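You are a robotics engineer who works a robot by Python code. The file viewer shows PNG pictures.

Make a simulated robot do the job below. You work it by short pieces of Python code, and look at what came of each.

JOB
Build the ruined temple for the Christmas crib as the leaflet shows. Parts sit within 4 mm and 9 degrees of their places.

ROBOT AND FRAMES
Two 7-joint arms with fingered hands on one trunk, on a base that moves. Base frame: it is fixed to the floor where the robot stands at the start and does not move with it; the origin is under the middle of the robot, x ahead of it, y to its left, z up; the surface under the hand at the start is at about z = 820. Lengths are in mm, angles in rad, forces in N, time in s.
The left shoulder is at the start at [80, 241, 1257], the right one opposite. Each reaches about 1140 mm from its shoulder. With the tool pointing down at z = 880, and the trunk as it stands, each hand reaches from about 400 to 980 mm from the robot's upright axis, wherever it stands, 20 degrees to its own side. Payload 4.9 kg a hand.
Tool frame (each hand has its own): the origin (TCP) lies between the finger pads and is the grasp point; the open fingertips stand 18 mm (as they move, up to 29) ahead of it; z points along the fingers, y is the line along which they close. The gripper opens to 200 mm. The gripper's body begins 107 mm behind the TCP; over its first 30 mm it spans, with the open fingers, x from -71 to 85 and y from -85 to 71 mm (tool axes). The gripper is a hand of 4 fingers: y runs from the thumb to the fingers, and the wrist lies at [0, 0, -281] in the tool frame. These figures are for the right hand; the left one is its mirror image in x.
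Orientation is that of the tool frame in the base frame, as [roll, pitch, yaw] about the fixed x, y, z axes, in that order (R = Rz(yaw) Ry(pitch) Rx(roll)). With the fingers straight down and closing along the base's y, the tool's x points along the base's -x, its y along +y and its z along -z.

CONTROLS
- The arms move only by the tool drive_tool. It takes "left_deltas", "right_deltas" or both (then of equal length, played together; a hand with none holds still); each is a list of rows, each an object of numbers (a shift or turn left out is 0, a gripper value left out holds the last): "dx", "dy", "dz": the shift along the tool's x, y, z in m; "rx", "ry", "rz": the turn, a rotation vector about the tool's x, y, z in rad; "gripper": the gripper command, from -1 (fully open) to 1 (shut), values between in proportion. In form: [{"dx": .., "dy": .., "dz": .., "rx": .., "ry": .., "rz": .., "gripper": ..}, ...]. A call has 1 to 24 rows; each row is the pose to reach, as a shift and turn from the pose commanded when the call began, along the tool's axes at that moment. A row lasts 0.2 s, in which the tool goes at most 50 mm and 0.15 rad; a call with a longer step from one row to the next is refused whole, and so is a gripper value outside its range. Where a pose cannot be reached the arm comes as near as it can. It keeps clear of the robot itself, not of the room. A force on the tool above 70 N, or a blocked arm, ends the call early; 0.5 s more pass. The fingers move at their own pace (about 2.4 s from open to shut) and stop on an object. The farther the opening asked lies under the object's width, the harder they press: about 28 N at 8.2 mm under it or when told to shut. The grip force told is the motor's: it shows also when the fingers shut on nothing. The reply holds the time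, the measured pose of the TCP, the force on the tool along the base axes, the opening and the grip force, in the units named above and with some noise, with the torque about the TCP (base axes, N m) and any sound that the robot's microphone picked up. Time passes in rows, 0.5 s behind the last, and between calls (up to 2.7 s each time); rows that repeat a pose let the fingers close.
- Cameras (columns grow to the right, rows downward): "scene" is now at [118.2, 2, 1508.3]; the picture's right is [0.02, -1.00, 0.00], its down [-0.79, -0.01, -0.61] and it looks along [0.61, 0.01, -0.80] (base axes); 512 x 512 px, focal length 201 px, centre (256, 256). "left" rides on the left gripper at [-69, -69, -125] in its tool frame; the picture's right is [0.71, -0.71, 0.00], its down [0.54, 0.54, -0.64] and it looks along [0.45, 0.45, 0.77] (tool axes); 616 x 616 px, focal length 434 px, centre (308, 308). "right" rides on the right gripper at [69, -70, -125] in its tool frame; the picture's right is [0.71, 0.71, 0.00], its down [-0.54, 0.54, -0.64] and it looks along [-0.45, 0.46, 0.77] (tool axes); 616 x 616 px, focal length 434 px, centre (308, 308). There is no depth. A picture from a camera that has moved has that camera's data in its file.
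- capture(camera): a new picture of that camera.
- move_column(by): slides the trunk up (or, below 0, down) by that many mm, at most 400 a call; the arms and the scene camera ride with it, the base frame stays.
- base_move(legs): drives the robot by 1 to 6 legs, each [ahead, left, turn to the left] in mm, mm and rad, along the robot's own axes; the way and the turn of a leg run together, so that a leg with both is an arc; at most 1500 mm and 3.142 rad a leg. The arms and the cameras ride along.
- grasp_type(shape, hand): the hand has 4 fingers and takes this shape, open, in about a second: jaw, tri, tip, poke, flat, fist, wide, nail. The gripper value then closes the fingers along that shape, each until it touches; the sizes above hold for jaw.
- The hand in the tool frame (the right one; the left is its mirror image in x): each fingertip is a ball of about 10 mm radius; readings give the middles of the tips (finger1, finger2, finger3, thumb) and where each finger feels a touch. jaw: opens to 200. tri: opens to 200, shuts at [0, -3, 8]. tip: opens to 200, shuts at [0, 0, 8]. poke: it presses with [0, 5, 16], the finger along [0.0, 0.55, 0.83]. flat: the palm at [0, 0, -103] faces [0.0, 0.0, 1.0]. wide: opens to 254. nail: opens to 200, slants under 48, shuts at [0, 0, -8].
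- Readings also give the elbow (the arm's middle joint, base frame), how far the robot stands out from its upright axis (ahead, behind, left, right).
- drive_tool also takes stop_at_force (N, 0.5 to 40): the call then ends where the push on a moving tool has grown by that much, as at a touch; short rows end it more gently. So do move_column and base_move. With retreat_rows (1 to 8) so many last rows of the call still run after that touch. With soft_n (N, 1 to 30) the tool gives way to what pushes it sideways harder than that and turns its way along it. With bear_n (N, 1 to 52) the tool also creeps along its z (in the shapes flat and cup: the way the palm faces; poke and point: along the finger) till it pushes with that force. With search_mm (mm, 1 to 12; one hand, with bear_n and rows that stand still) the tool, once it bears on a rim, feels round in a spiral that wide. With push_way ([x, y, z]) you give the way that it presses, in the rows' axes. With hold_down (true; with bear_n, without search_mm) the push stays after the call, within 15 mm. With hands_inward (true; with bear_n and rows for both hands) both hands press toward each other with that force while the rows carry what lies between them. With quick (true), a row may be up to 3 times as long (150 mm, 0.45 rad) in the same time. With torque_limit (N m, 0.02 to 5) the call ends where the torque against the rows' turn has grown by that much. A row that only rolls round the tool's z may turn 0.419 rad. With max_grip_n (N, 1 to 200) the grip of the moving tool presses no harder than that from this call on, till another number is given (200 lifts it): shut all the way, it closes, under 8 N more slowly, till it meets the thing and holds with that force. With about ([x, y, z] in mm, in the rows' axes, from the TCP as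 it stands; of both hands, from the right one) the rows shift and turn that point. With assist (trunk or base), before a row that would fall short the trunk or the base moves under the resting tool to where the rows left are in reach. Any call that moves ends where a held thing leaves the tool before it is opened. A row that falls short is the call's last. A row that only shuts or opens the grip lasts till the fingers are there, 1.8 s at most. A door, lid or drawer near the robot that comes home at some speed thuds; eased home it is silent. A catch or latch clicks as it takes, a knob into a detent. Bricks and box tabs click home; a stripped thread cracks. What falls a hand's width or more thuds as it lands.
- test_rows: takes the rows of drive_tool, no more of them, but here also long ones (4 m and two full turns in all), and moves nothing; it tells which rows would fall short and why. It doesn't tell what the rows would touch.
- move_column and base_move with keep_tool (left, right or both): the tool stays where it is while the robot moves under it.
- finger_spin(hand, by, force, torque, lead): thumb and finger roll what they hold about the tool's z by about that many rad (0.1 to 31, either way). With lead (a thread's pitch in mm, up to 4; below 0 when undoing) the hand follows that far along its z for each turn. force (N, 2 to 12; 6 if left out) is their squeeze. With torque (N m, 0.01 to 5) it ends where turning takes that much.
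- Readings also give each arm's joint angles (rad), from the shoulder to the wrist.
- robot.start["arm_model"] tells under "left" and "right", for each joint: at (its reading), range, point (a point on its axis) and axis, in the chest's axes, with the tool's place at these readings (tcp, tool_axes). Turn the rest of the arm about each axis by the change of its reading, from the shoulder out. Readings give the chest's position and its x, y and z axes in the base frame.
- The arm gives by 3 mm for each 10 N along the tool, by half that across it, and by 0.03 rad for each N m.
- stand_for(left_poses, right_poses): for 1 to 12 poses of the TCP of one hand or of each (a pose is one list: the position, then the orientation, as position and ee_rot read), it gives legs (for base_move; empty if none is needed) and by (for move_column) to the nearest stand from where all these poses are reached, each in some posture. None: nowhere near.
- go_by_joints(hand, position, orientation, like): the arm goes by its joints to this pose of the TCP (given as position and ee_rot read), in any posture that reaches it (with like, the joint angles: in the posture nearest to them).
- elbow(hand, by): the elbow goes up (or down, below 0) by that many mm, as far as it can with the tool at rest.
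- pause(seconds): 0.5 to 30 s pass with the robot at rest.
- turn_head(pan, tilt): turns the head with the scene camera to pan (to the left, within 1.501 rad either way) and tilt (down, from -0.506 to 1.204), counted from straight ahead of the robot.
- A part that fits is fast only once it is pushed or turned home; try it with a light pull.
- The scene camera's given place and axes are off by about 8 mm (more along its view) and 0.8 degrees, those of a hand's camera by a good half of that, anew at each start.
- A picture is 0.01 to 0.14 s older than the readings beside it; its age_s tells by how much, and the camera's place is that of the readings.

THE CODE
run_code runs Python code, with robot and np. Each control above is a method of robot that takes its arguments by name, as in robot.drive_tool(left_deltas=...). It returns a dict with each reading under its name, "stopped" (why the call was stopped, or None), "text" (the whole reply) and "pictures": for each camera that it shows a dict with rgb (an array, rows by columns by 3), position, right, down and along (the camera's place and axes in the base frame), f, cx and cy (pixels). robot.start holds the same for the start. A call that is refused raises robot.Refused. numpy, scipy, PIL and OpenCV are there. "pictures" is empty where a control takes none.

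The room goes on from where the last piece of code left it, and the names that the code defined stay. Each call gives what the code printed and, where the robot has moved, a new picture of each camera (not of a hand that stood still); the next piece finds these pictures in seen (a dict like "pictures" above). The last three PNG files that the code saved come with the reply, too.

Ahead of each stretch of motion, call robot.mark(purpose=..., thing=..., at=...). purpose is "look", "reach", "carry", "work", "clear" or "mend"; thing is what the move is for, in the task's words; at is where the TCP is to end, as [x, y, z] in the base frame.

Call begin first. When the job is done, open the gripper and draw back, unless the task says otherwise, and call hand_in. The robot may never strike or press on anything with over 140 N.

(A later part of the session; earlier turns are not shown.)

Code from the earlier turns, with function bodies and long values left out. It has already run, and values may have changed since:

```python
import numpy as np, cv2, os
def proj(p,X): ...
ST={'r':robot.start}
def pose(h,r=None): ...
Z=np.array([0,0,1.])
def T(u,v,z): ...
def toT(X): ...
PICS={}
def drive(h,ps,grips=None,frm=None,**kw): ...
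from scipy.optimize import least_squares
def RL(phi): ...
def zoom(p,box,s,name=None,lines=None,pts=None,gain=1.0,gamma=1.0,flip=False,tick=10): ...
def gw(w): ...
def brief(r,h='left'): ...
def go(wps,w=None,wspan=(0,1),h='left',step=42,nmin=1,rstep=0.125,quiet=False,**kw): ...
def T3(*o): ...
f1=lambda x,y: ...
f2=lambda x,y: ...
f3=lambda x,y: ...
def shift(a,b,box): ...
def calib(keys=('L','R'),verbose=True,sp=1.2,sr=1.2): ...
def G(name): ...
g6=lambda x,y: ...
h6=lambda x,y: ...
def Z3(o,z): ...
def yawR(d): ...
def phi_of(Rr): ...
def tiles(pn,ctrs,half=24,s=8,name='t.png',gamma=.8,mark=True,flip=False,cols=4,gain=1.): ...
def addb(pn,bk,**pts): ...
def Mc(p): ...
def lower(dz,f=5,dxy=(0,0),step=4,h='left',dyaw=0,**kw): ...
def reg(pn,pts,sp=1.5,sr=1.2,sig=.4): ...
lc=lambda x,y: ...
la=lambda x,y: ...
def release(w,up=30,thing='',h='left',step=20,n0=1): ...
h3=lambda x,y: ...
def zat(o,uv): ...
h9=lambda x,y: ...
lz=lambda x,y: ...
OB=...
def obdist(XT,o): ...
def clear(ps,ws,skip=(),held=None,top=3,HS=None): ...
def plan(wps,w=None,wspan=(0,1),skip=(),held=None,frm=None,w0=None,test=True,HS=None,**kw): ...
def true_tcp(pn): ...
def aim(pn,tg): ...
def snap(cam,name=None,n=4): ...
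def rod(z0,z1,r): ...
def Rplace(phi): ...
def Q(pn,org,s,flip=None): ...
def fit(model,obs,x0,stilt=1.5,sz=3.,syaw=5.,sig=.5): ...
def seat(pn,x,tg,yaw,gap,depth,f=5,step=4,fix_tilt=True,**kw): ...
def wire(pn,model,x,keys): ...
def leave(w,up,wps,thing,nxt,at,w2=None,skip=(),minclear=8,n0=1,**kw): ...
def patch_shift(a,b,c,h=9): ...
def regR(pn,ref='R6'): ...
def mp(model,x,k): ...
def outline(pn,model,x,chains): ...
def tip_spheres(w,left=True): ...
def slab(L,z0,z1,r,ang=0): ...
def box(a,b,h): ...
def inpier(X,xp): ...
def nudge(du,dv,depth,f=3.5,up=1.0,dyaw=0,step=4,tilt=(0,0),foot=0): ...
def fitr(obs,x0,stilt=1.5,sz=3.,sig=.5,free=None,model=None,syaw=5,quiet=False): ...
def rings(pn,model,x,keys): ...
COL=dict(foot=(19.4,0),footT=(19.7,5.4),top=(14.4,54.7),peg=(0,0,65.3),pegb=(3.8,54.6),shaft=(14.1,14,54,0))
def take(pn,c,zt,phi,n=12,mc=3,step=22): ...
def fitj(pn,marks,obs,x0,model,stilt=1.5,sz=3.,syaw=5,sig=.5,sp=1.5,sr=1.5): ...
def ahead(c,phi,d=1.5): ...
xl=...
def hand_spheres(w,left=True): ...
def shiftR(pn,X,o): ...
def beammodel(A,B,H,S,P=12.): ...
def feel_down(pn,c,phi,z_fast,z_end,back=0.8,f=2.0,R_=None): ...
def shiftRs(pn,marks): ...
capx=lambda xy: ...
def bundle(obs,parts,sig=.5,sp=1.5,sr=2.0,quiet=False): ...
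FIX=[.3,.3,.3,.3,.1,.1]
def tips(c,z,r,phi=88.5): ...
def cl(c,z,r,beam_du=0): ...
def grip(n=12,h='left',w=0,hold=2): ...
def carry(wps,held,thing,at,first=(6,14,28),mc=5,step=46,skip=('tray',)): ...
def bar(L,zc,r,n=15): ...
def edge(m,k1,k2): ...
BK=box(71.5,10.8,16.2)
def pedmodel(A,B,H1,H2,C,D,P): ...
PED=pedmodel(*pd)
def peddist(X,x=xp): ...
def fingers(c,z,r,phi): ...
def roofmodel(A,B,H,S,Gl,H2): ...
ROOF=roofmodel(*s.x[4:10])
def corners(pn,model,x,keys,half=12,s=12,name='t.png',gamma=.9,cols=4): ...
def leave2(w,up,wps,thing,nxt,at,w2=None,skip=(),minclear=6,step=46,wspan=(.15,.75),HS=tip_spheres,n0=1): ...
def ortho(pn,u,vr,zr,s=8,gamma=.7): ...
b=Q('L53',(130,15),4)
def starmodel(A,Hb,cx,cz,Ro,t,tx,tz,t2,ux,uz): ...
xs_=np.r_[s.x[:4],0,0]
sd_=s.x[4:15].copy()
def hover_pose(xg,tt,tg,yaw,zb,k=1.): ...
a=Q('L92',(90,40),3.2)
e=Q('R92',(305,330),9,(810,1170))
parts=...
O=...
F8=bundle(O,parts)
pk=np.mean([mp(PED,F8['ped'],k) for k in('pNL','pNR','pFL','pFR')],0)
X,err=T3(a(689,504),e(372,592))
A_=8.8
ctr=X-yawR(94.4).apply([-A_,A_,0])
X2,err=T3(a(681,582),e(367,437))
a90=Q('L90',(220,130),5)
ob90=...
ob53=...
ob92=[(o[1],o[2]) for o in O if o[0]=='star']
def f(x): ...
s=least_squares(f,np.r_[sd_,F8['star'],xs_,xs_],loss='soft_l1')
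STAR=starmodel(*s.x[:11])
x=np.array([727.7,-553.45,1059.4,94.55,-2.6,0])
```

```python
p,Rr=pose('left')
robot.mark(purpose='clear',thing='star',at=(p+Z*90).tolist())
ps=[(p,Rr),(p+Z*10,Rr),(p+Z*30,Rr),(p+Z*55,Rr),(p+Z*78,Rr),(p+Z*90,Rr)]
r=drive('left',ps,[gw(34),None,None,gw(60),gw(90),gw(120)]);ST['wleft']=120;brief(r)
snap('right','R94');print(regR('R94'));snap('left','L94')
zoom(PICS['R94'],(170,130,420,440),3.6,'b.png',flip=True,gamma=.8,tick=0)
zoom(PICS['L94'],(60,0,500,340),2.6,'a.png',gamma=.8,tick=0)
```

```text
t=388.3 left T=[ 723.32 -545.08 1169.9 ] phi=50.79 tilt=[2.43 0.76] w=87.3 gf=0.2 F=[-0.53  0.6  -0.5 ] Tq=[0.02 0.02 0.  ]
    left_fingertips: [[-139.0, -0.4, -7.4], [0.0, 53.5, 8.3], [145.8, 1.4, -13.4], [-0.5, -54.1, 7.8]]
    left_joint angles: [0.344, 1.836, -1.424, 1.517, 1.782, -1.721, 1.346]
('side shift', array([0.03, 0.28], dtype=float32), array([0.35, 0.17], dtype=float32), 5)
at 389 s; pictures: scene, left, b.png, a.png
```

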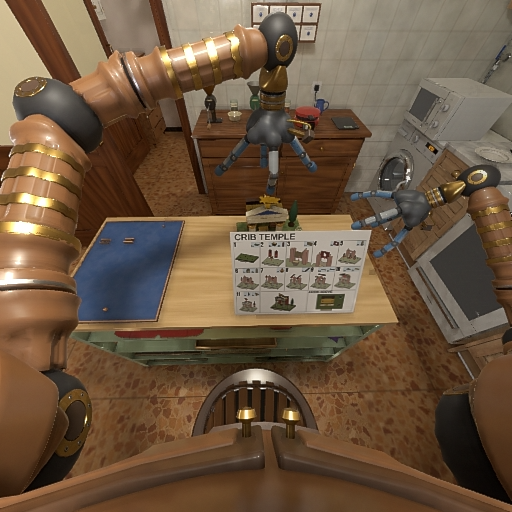

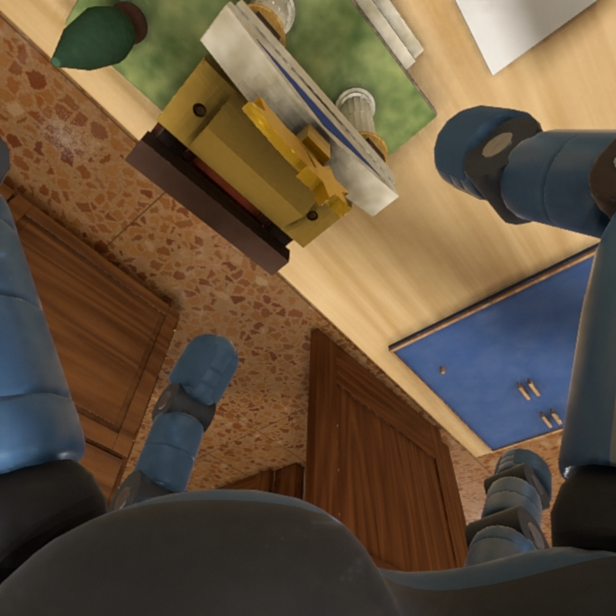

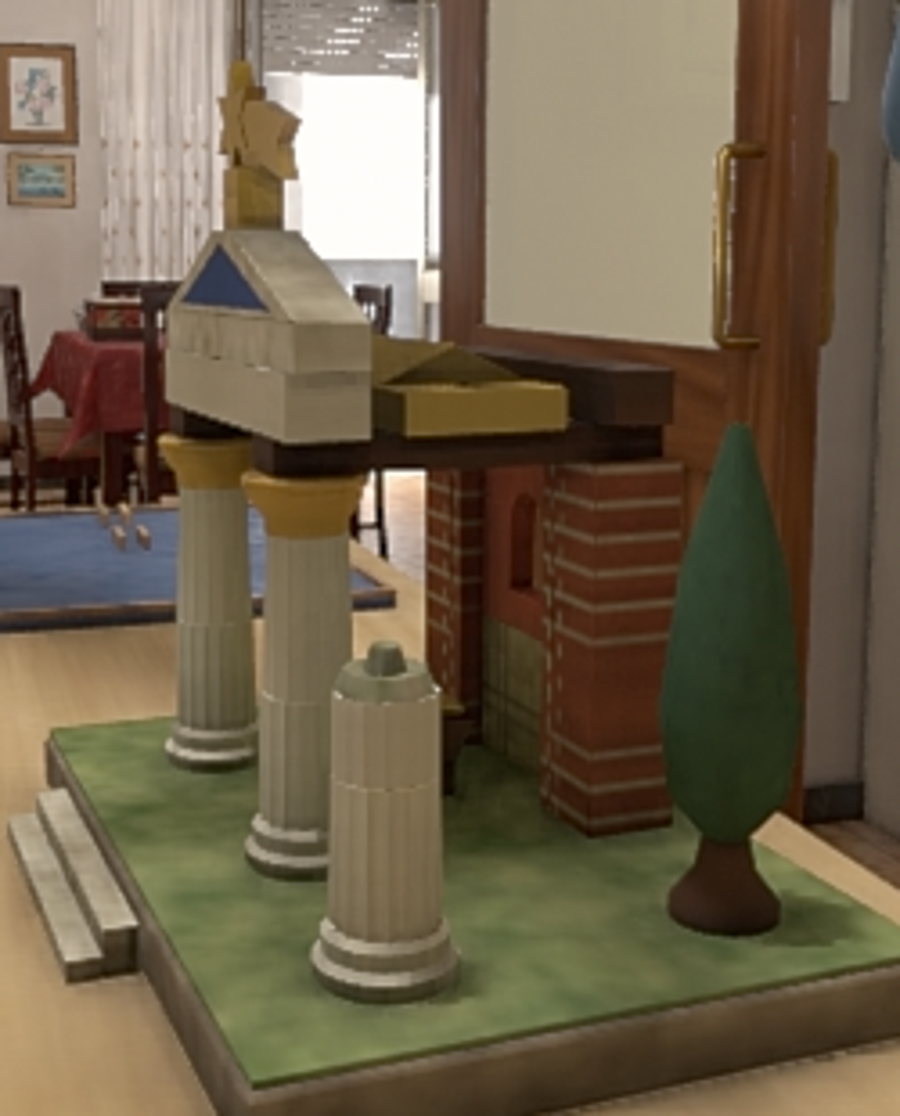

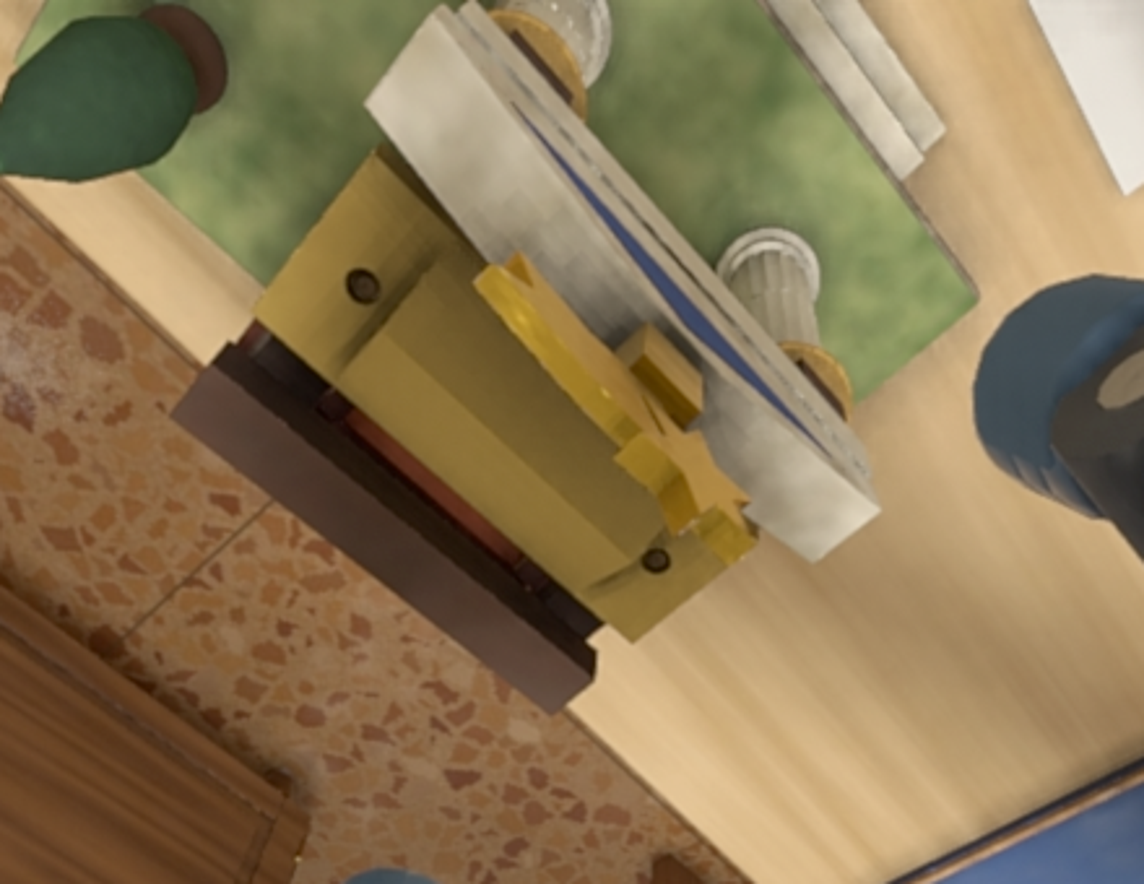

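```python
a=Q('L94',(60,0),2.6);e=Q('R94',(170,130),3.6,(900,1116))
parts=dict(star=(STAR,[727.7,-551.8,1039,94.4,0,0],[5,5,3,10,5,5]),ped=(PED,[727.5,-551.8,997.5,94.4,0,0],[.8,.8,.5,.4,.4,.2]),bk=(BK,[832.7,-542.6,978,95,0,0],[2,2,2,2,1,1]),roof=(ROOF,[779.3,-546.7,976.8,-85.2,0,0],[.8,.8,.5,.4,.4,.4]))
O=[('star',k,o,.7) for k,o in [('bNL',a(648,323)),('tNL',a(637,367)),('s150R',a(614,459)),('s90R',a(676,533)),('s30R',a(727,565)),('eL',a(490,266)),('eR',a(474,281)),('uL',a(522,252)),('eR',e(301,121)),('uR',e(298,179)),('s90R',e(251,62)),('bNR',e(282,230))]]
O+=[('ped',k,o,.7) for k,o in [('tNR',a(364,104)),('tFR',a(815,562)),('tFL',a(881,510)),('tNR',e(370,321)),('tNL',e(293,322))]]
O+=[('roof',k,o,.7) for k,o in[('tFL',a(253,314)),('hF',a(363,286)),('hN',a(656,560)),('tNL',a(632,643)),('tFL',e(568,385)),('bFR',e(405,437))]]+[('bk',k,o,.7) for k,o in[('tNR',a(170,414)),('tNL',a(207,366)),('tFR',a(551,714)),('tFL',a(595,676)),('tNR',e(674,369)),('bNR',e(673,423))]]
F9=bundle(O,parts)
pr,Rq=pose('right');H=hand_spheres(200,False);X=toT(pr+Rq.apply(H[:,:3]));print('right hand to nearest part',min((obdist(X,o)-H[:,3]).min() for k,o in OB.items() if k in('base','treeP','CR')))
p,Rr=pose('left');wps=[(p+T(-12,60,18),Rr),(T(640,-290,1190),RL(48))]
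ST['idle']=(144,-12);OB['starP']=(727.7,-556,5,42,4.4,1039,1095,0);print(plan(wps,w=200,HS=tip_spheres,step=40))
```

```text
star [ 728.46 -550.85 1038.85   95.12   -1.74   -0.42] +- [0.62 0.59 0.63 0.37 0.51 0.5 ]
ped [ 727.06 -551.96  997.81   95.07    0.01   -0.07] +- [0.52 0.54 0.41 0.18 0.39 0.18]
bk [ 833.2  -542.98  977.88   95.68    0.7     0.  ] +- [0.7  0.61 0.75 0.37 0.88 0.51]
roof [ 779.45 -546.68  976.82  -85.05   -0.15    0.12] +- [0.54 0.54 0.42 0.23 0.37 0.31]
L94 dp [ 0.1  0.1  0.9  0.  -0.6  0.3]
R94 dp [-0.  -0.1  0.   4.4 -1.7  0.3]
big res: [('star', 'tNL', 'L94', [3.0, -4.1]), ('star', 's90R', 'L94', [-1.3, 1.6]), ('star', 's30R', 'L94', [0.3, 1.2]), ('star', 'eL', 'L94', [1.0, -1.0]), ('star', 'eR', 'L94', [-0.0, 1.5]), ('star', 'uL', 'L94', [-1.4, 0.9]), ('star', 'bNR', 'R94', [-1.6, 0.6]), ('ped', 'tFR', 'L94', [-1.1, -0.2]), ('bk', 'tNR', 'L94', [-0.3, 1.1]), ('bk', 'tNL', 'L94', [0.7, -1.2])] rms 1.37
right hand to nearest part 182.63032171961467
clearance [('starP', (88.8, 0)), ('leaflet', (89.8, 3)), ('pedPpeg', (127.9, 0))] rows 8
88.8
at 389 s; pictures: scene
```

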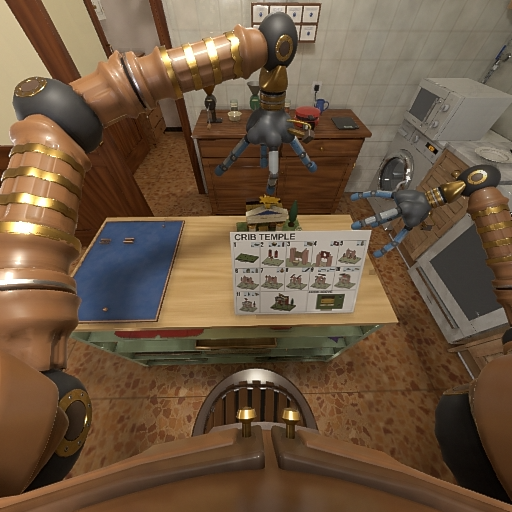

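```python
robot.mark(purpose='clear',thing='temple',at=T(640,-290,1190).tolist())
r=go(wps,w=200,wspan=(0,.6),step=40)
snap('right','R95');snap('scene','S95')
zoom(PICS['R95'],(170,130,420,440),3.6,'b.png',flip=True,gamma=.8,tick=0)
zoom(PICS['S95'],(215,180,385,330),6,'a.png',tick=0)
```

```text
t=390.7 left T=[ 639.28 -289.97 1188.9 ] phi=47.97 tilt=[0.49 0.03] w=199.8 gf=0.1 F=[ 0.06 -0.44  0.3 ] Tq=[0.01 0.01 0.01]
    left_fingertips: [[-143.7, -0.2, -10.7], [0.1, 110.0, 8.4], [145.8, 1.4, -13.4], [0.0, -109.8, 8.6]]
    left_joint angles: [0.953, 1.85, -1.283, 1.927, 1.929, -1.726, 1.136]
at 391 s; pictures: scene, left, b.png, a.png
```

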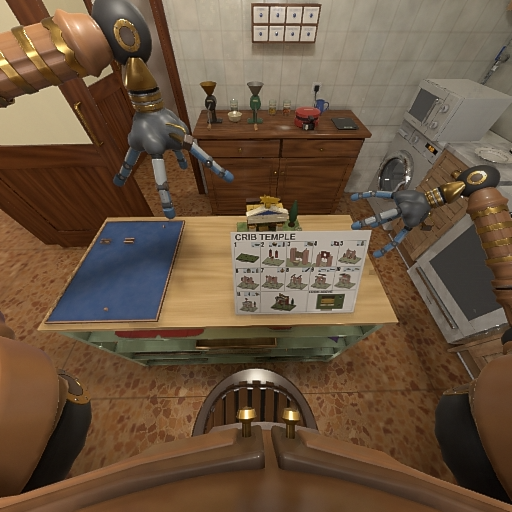

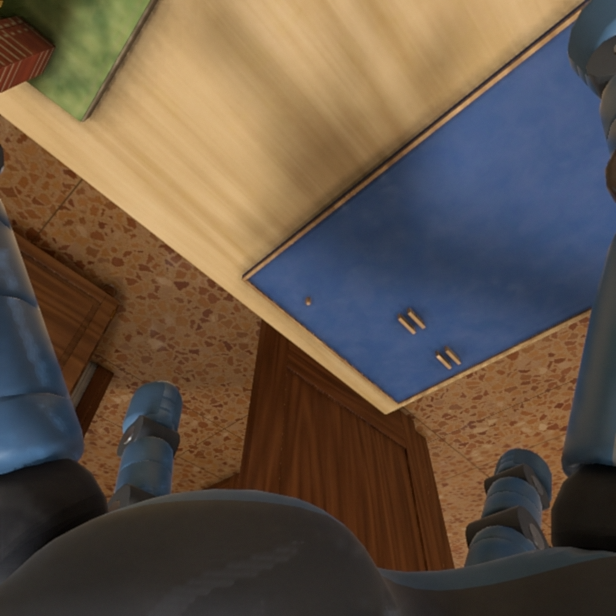

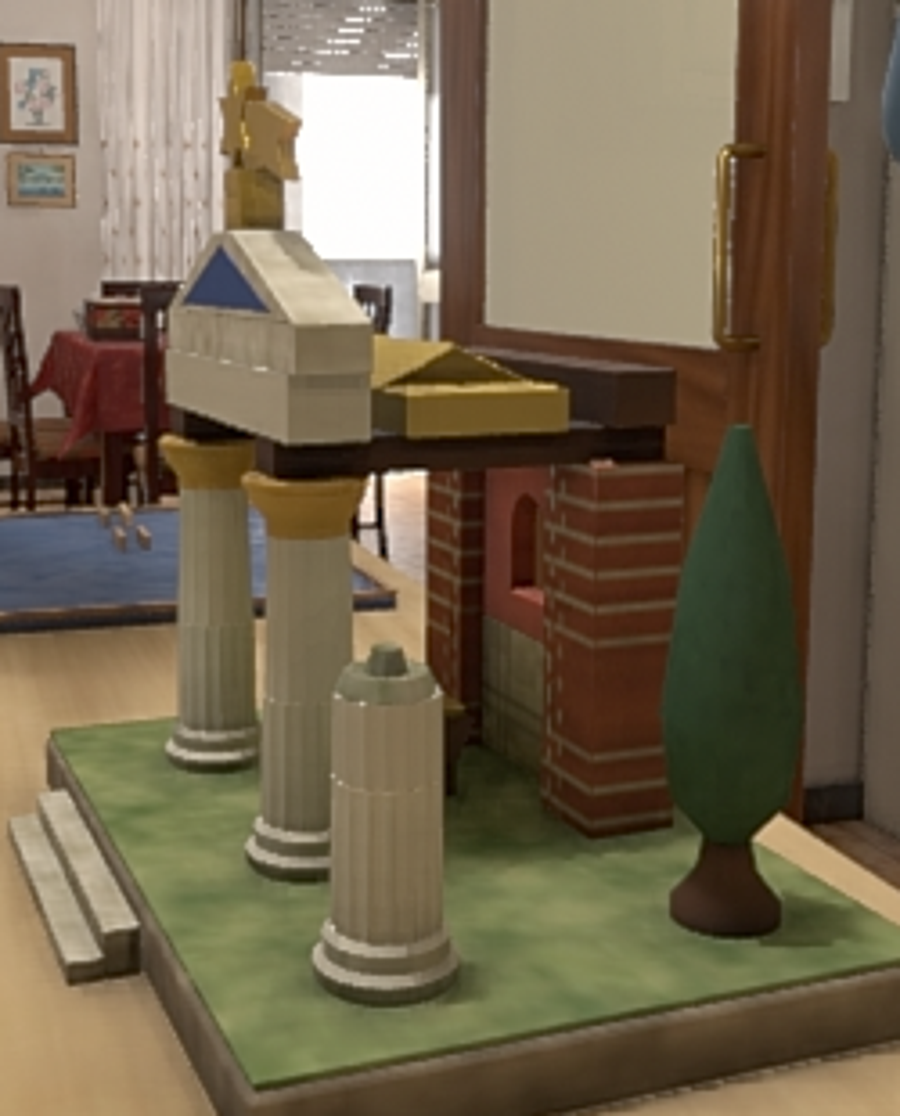

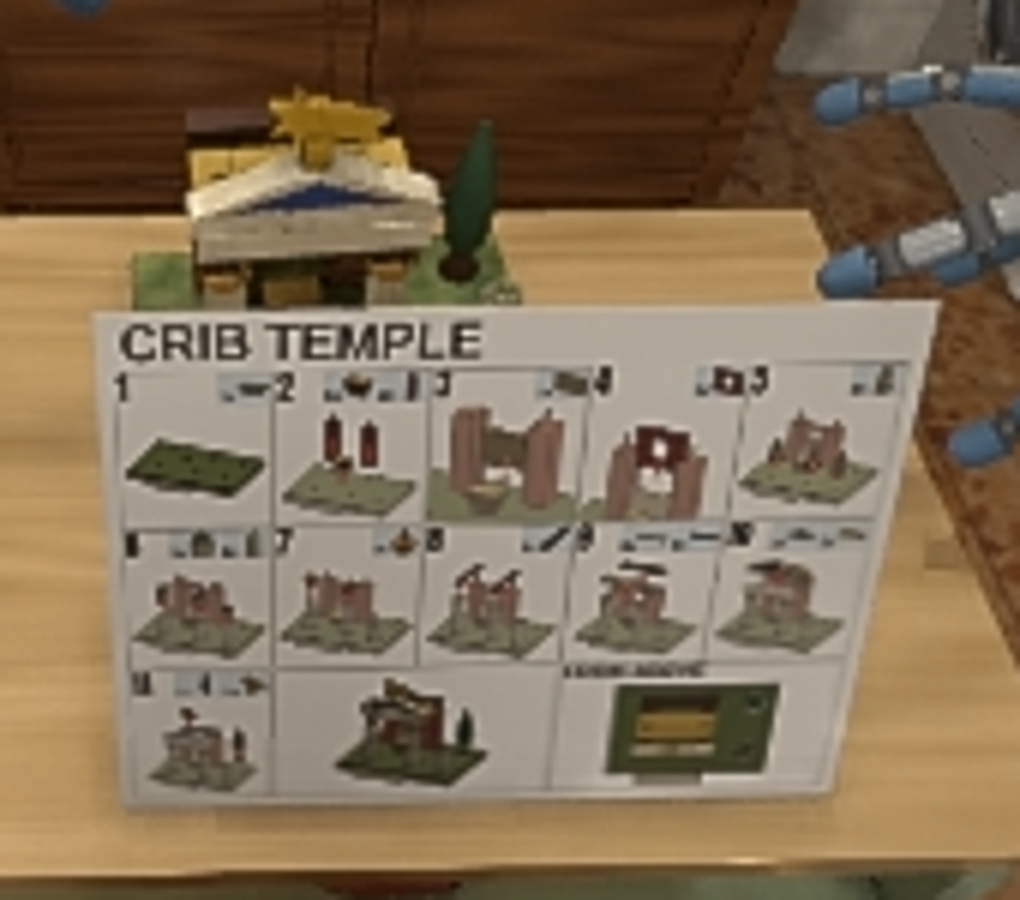

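Request:
hand_in()

```text
Handed in.
```

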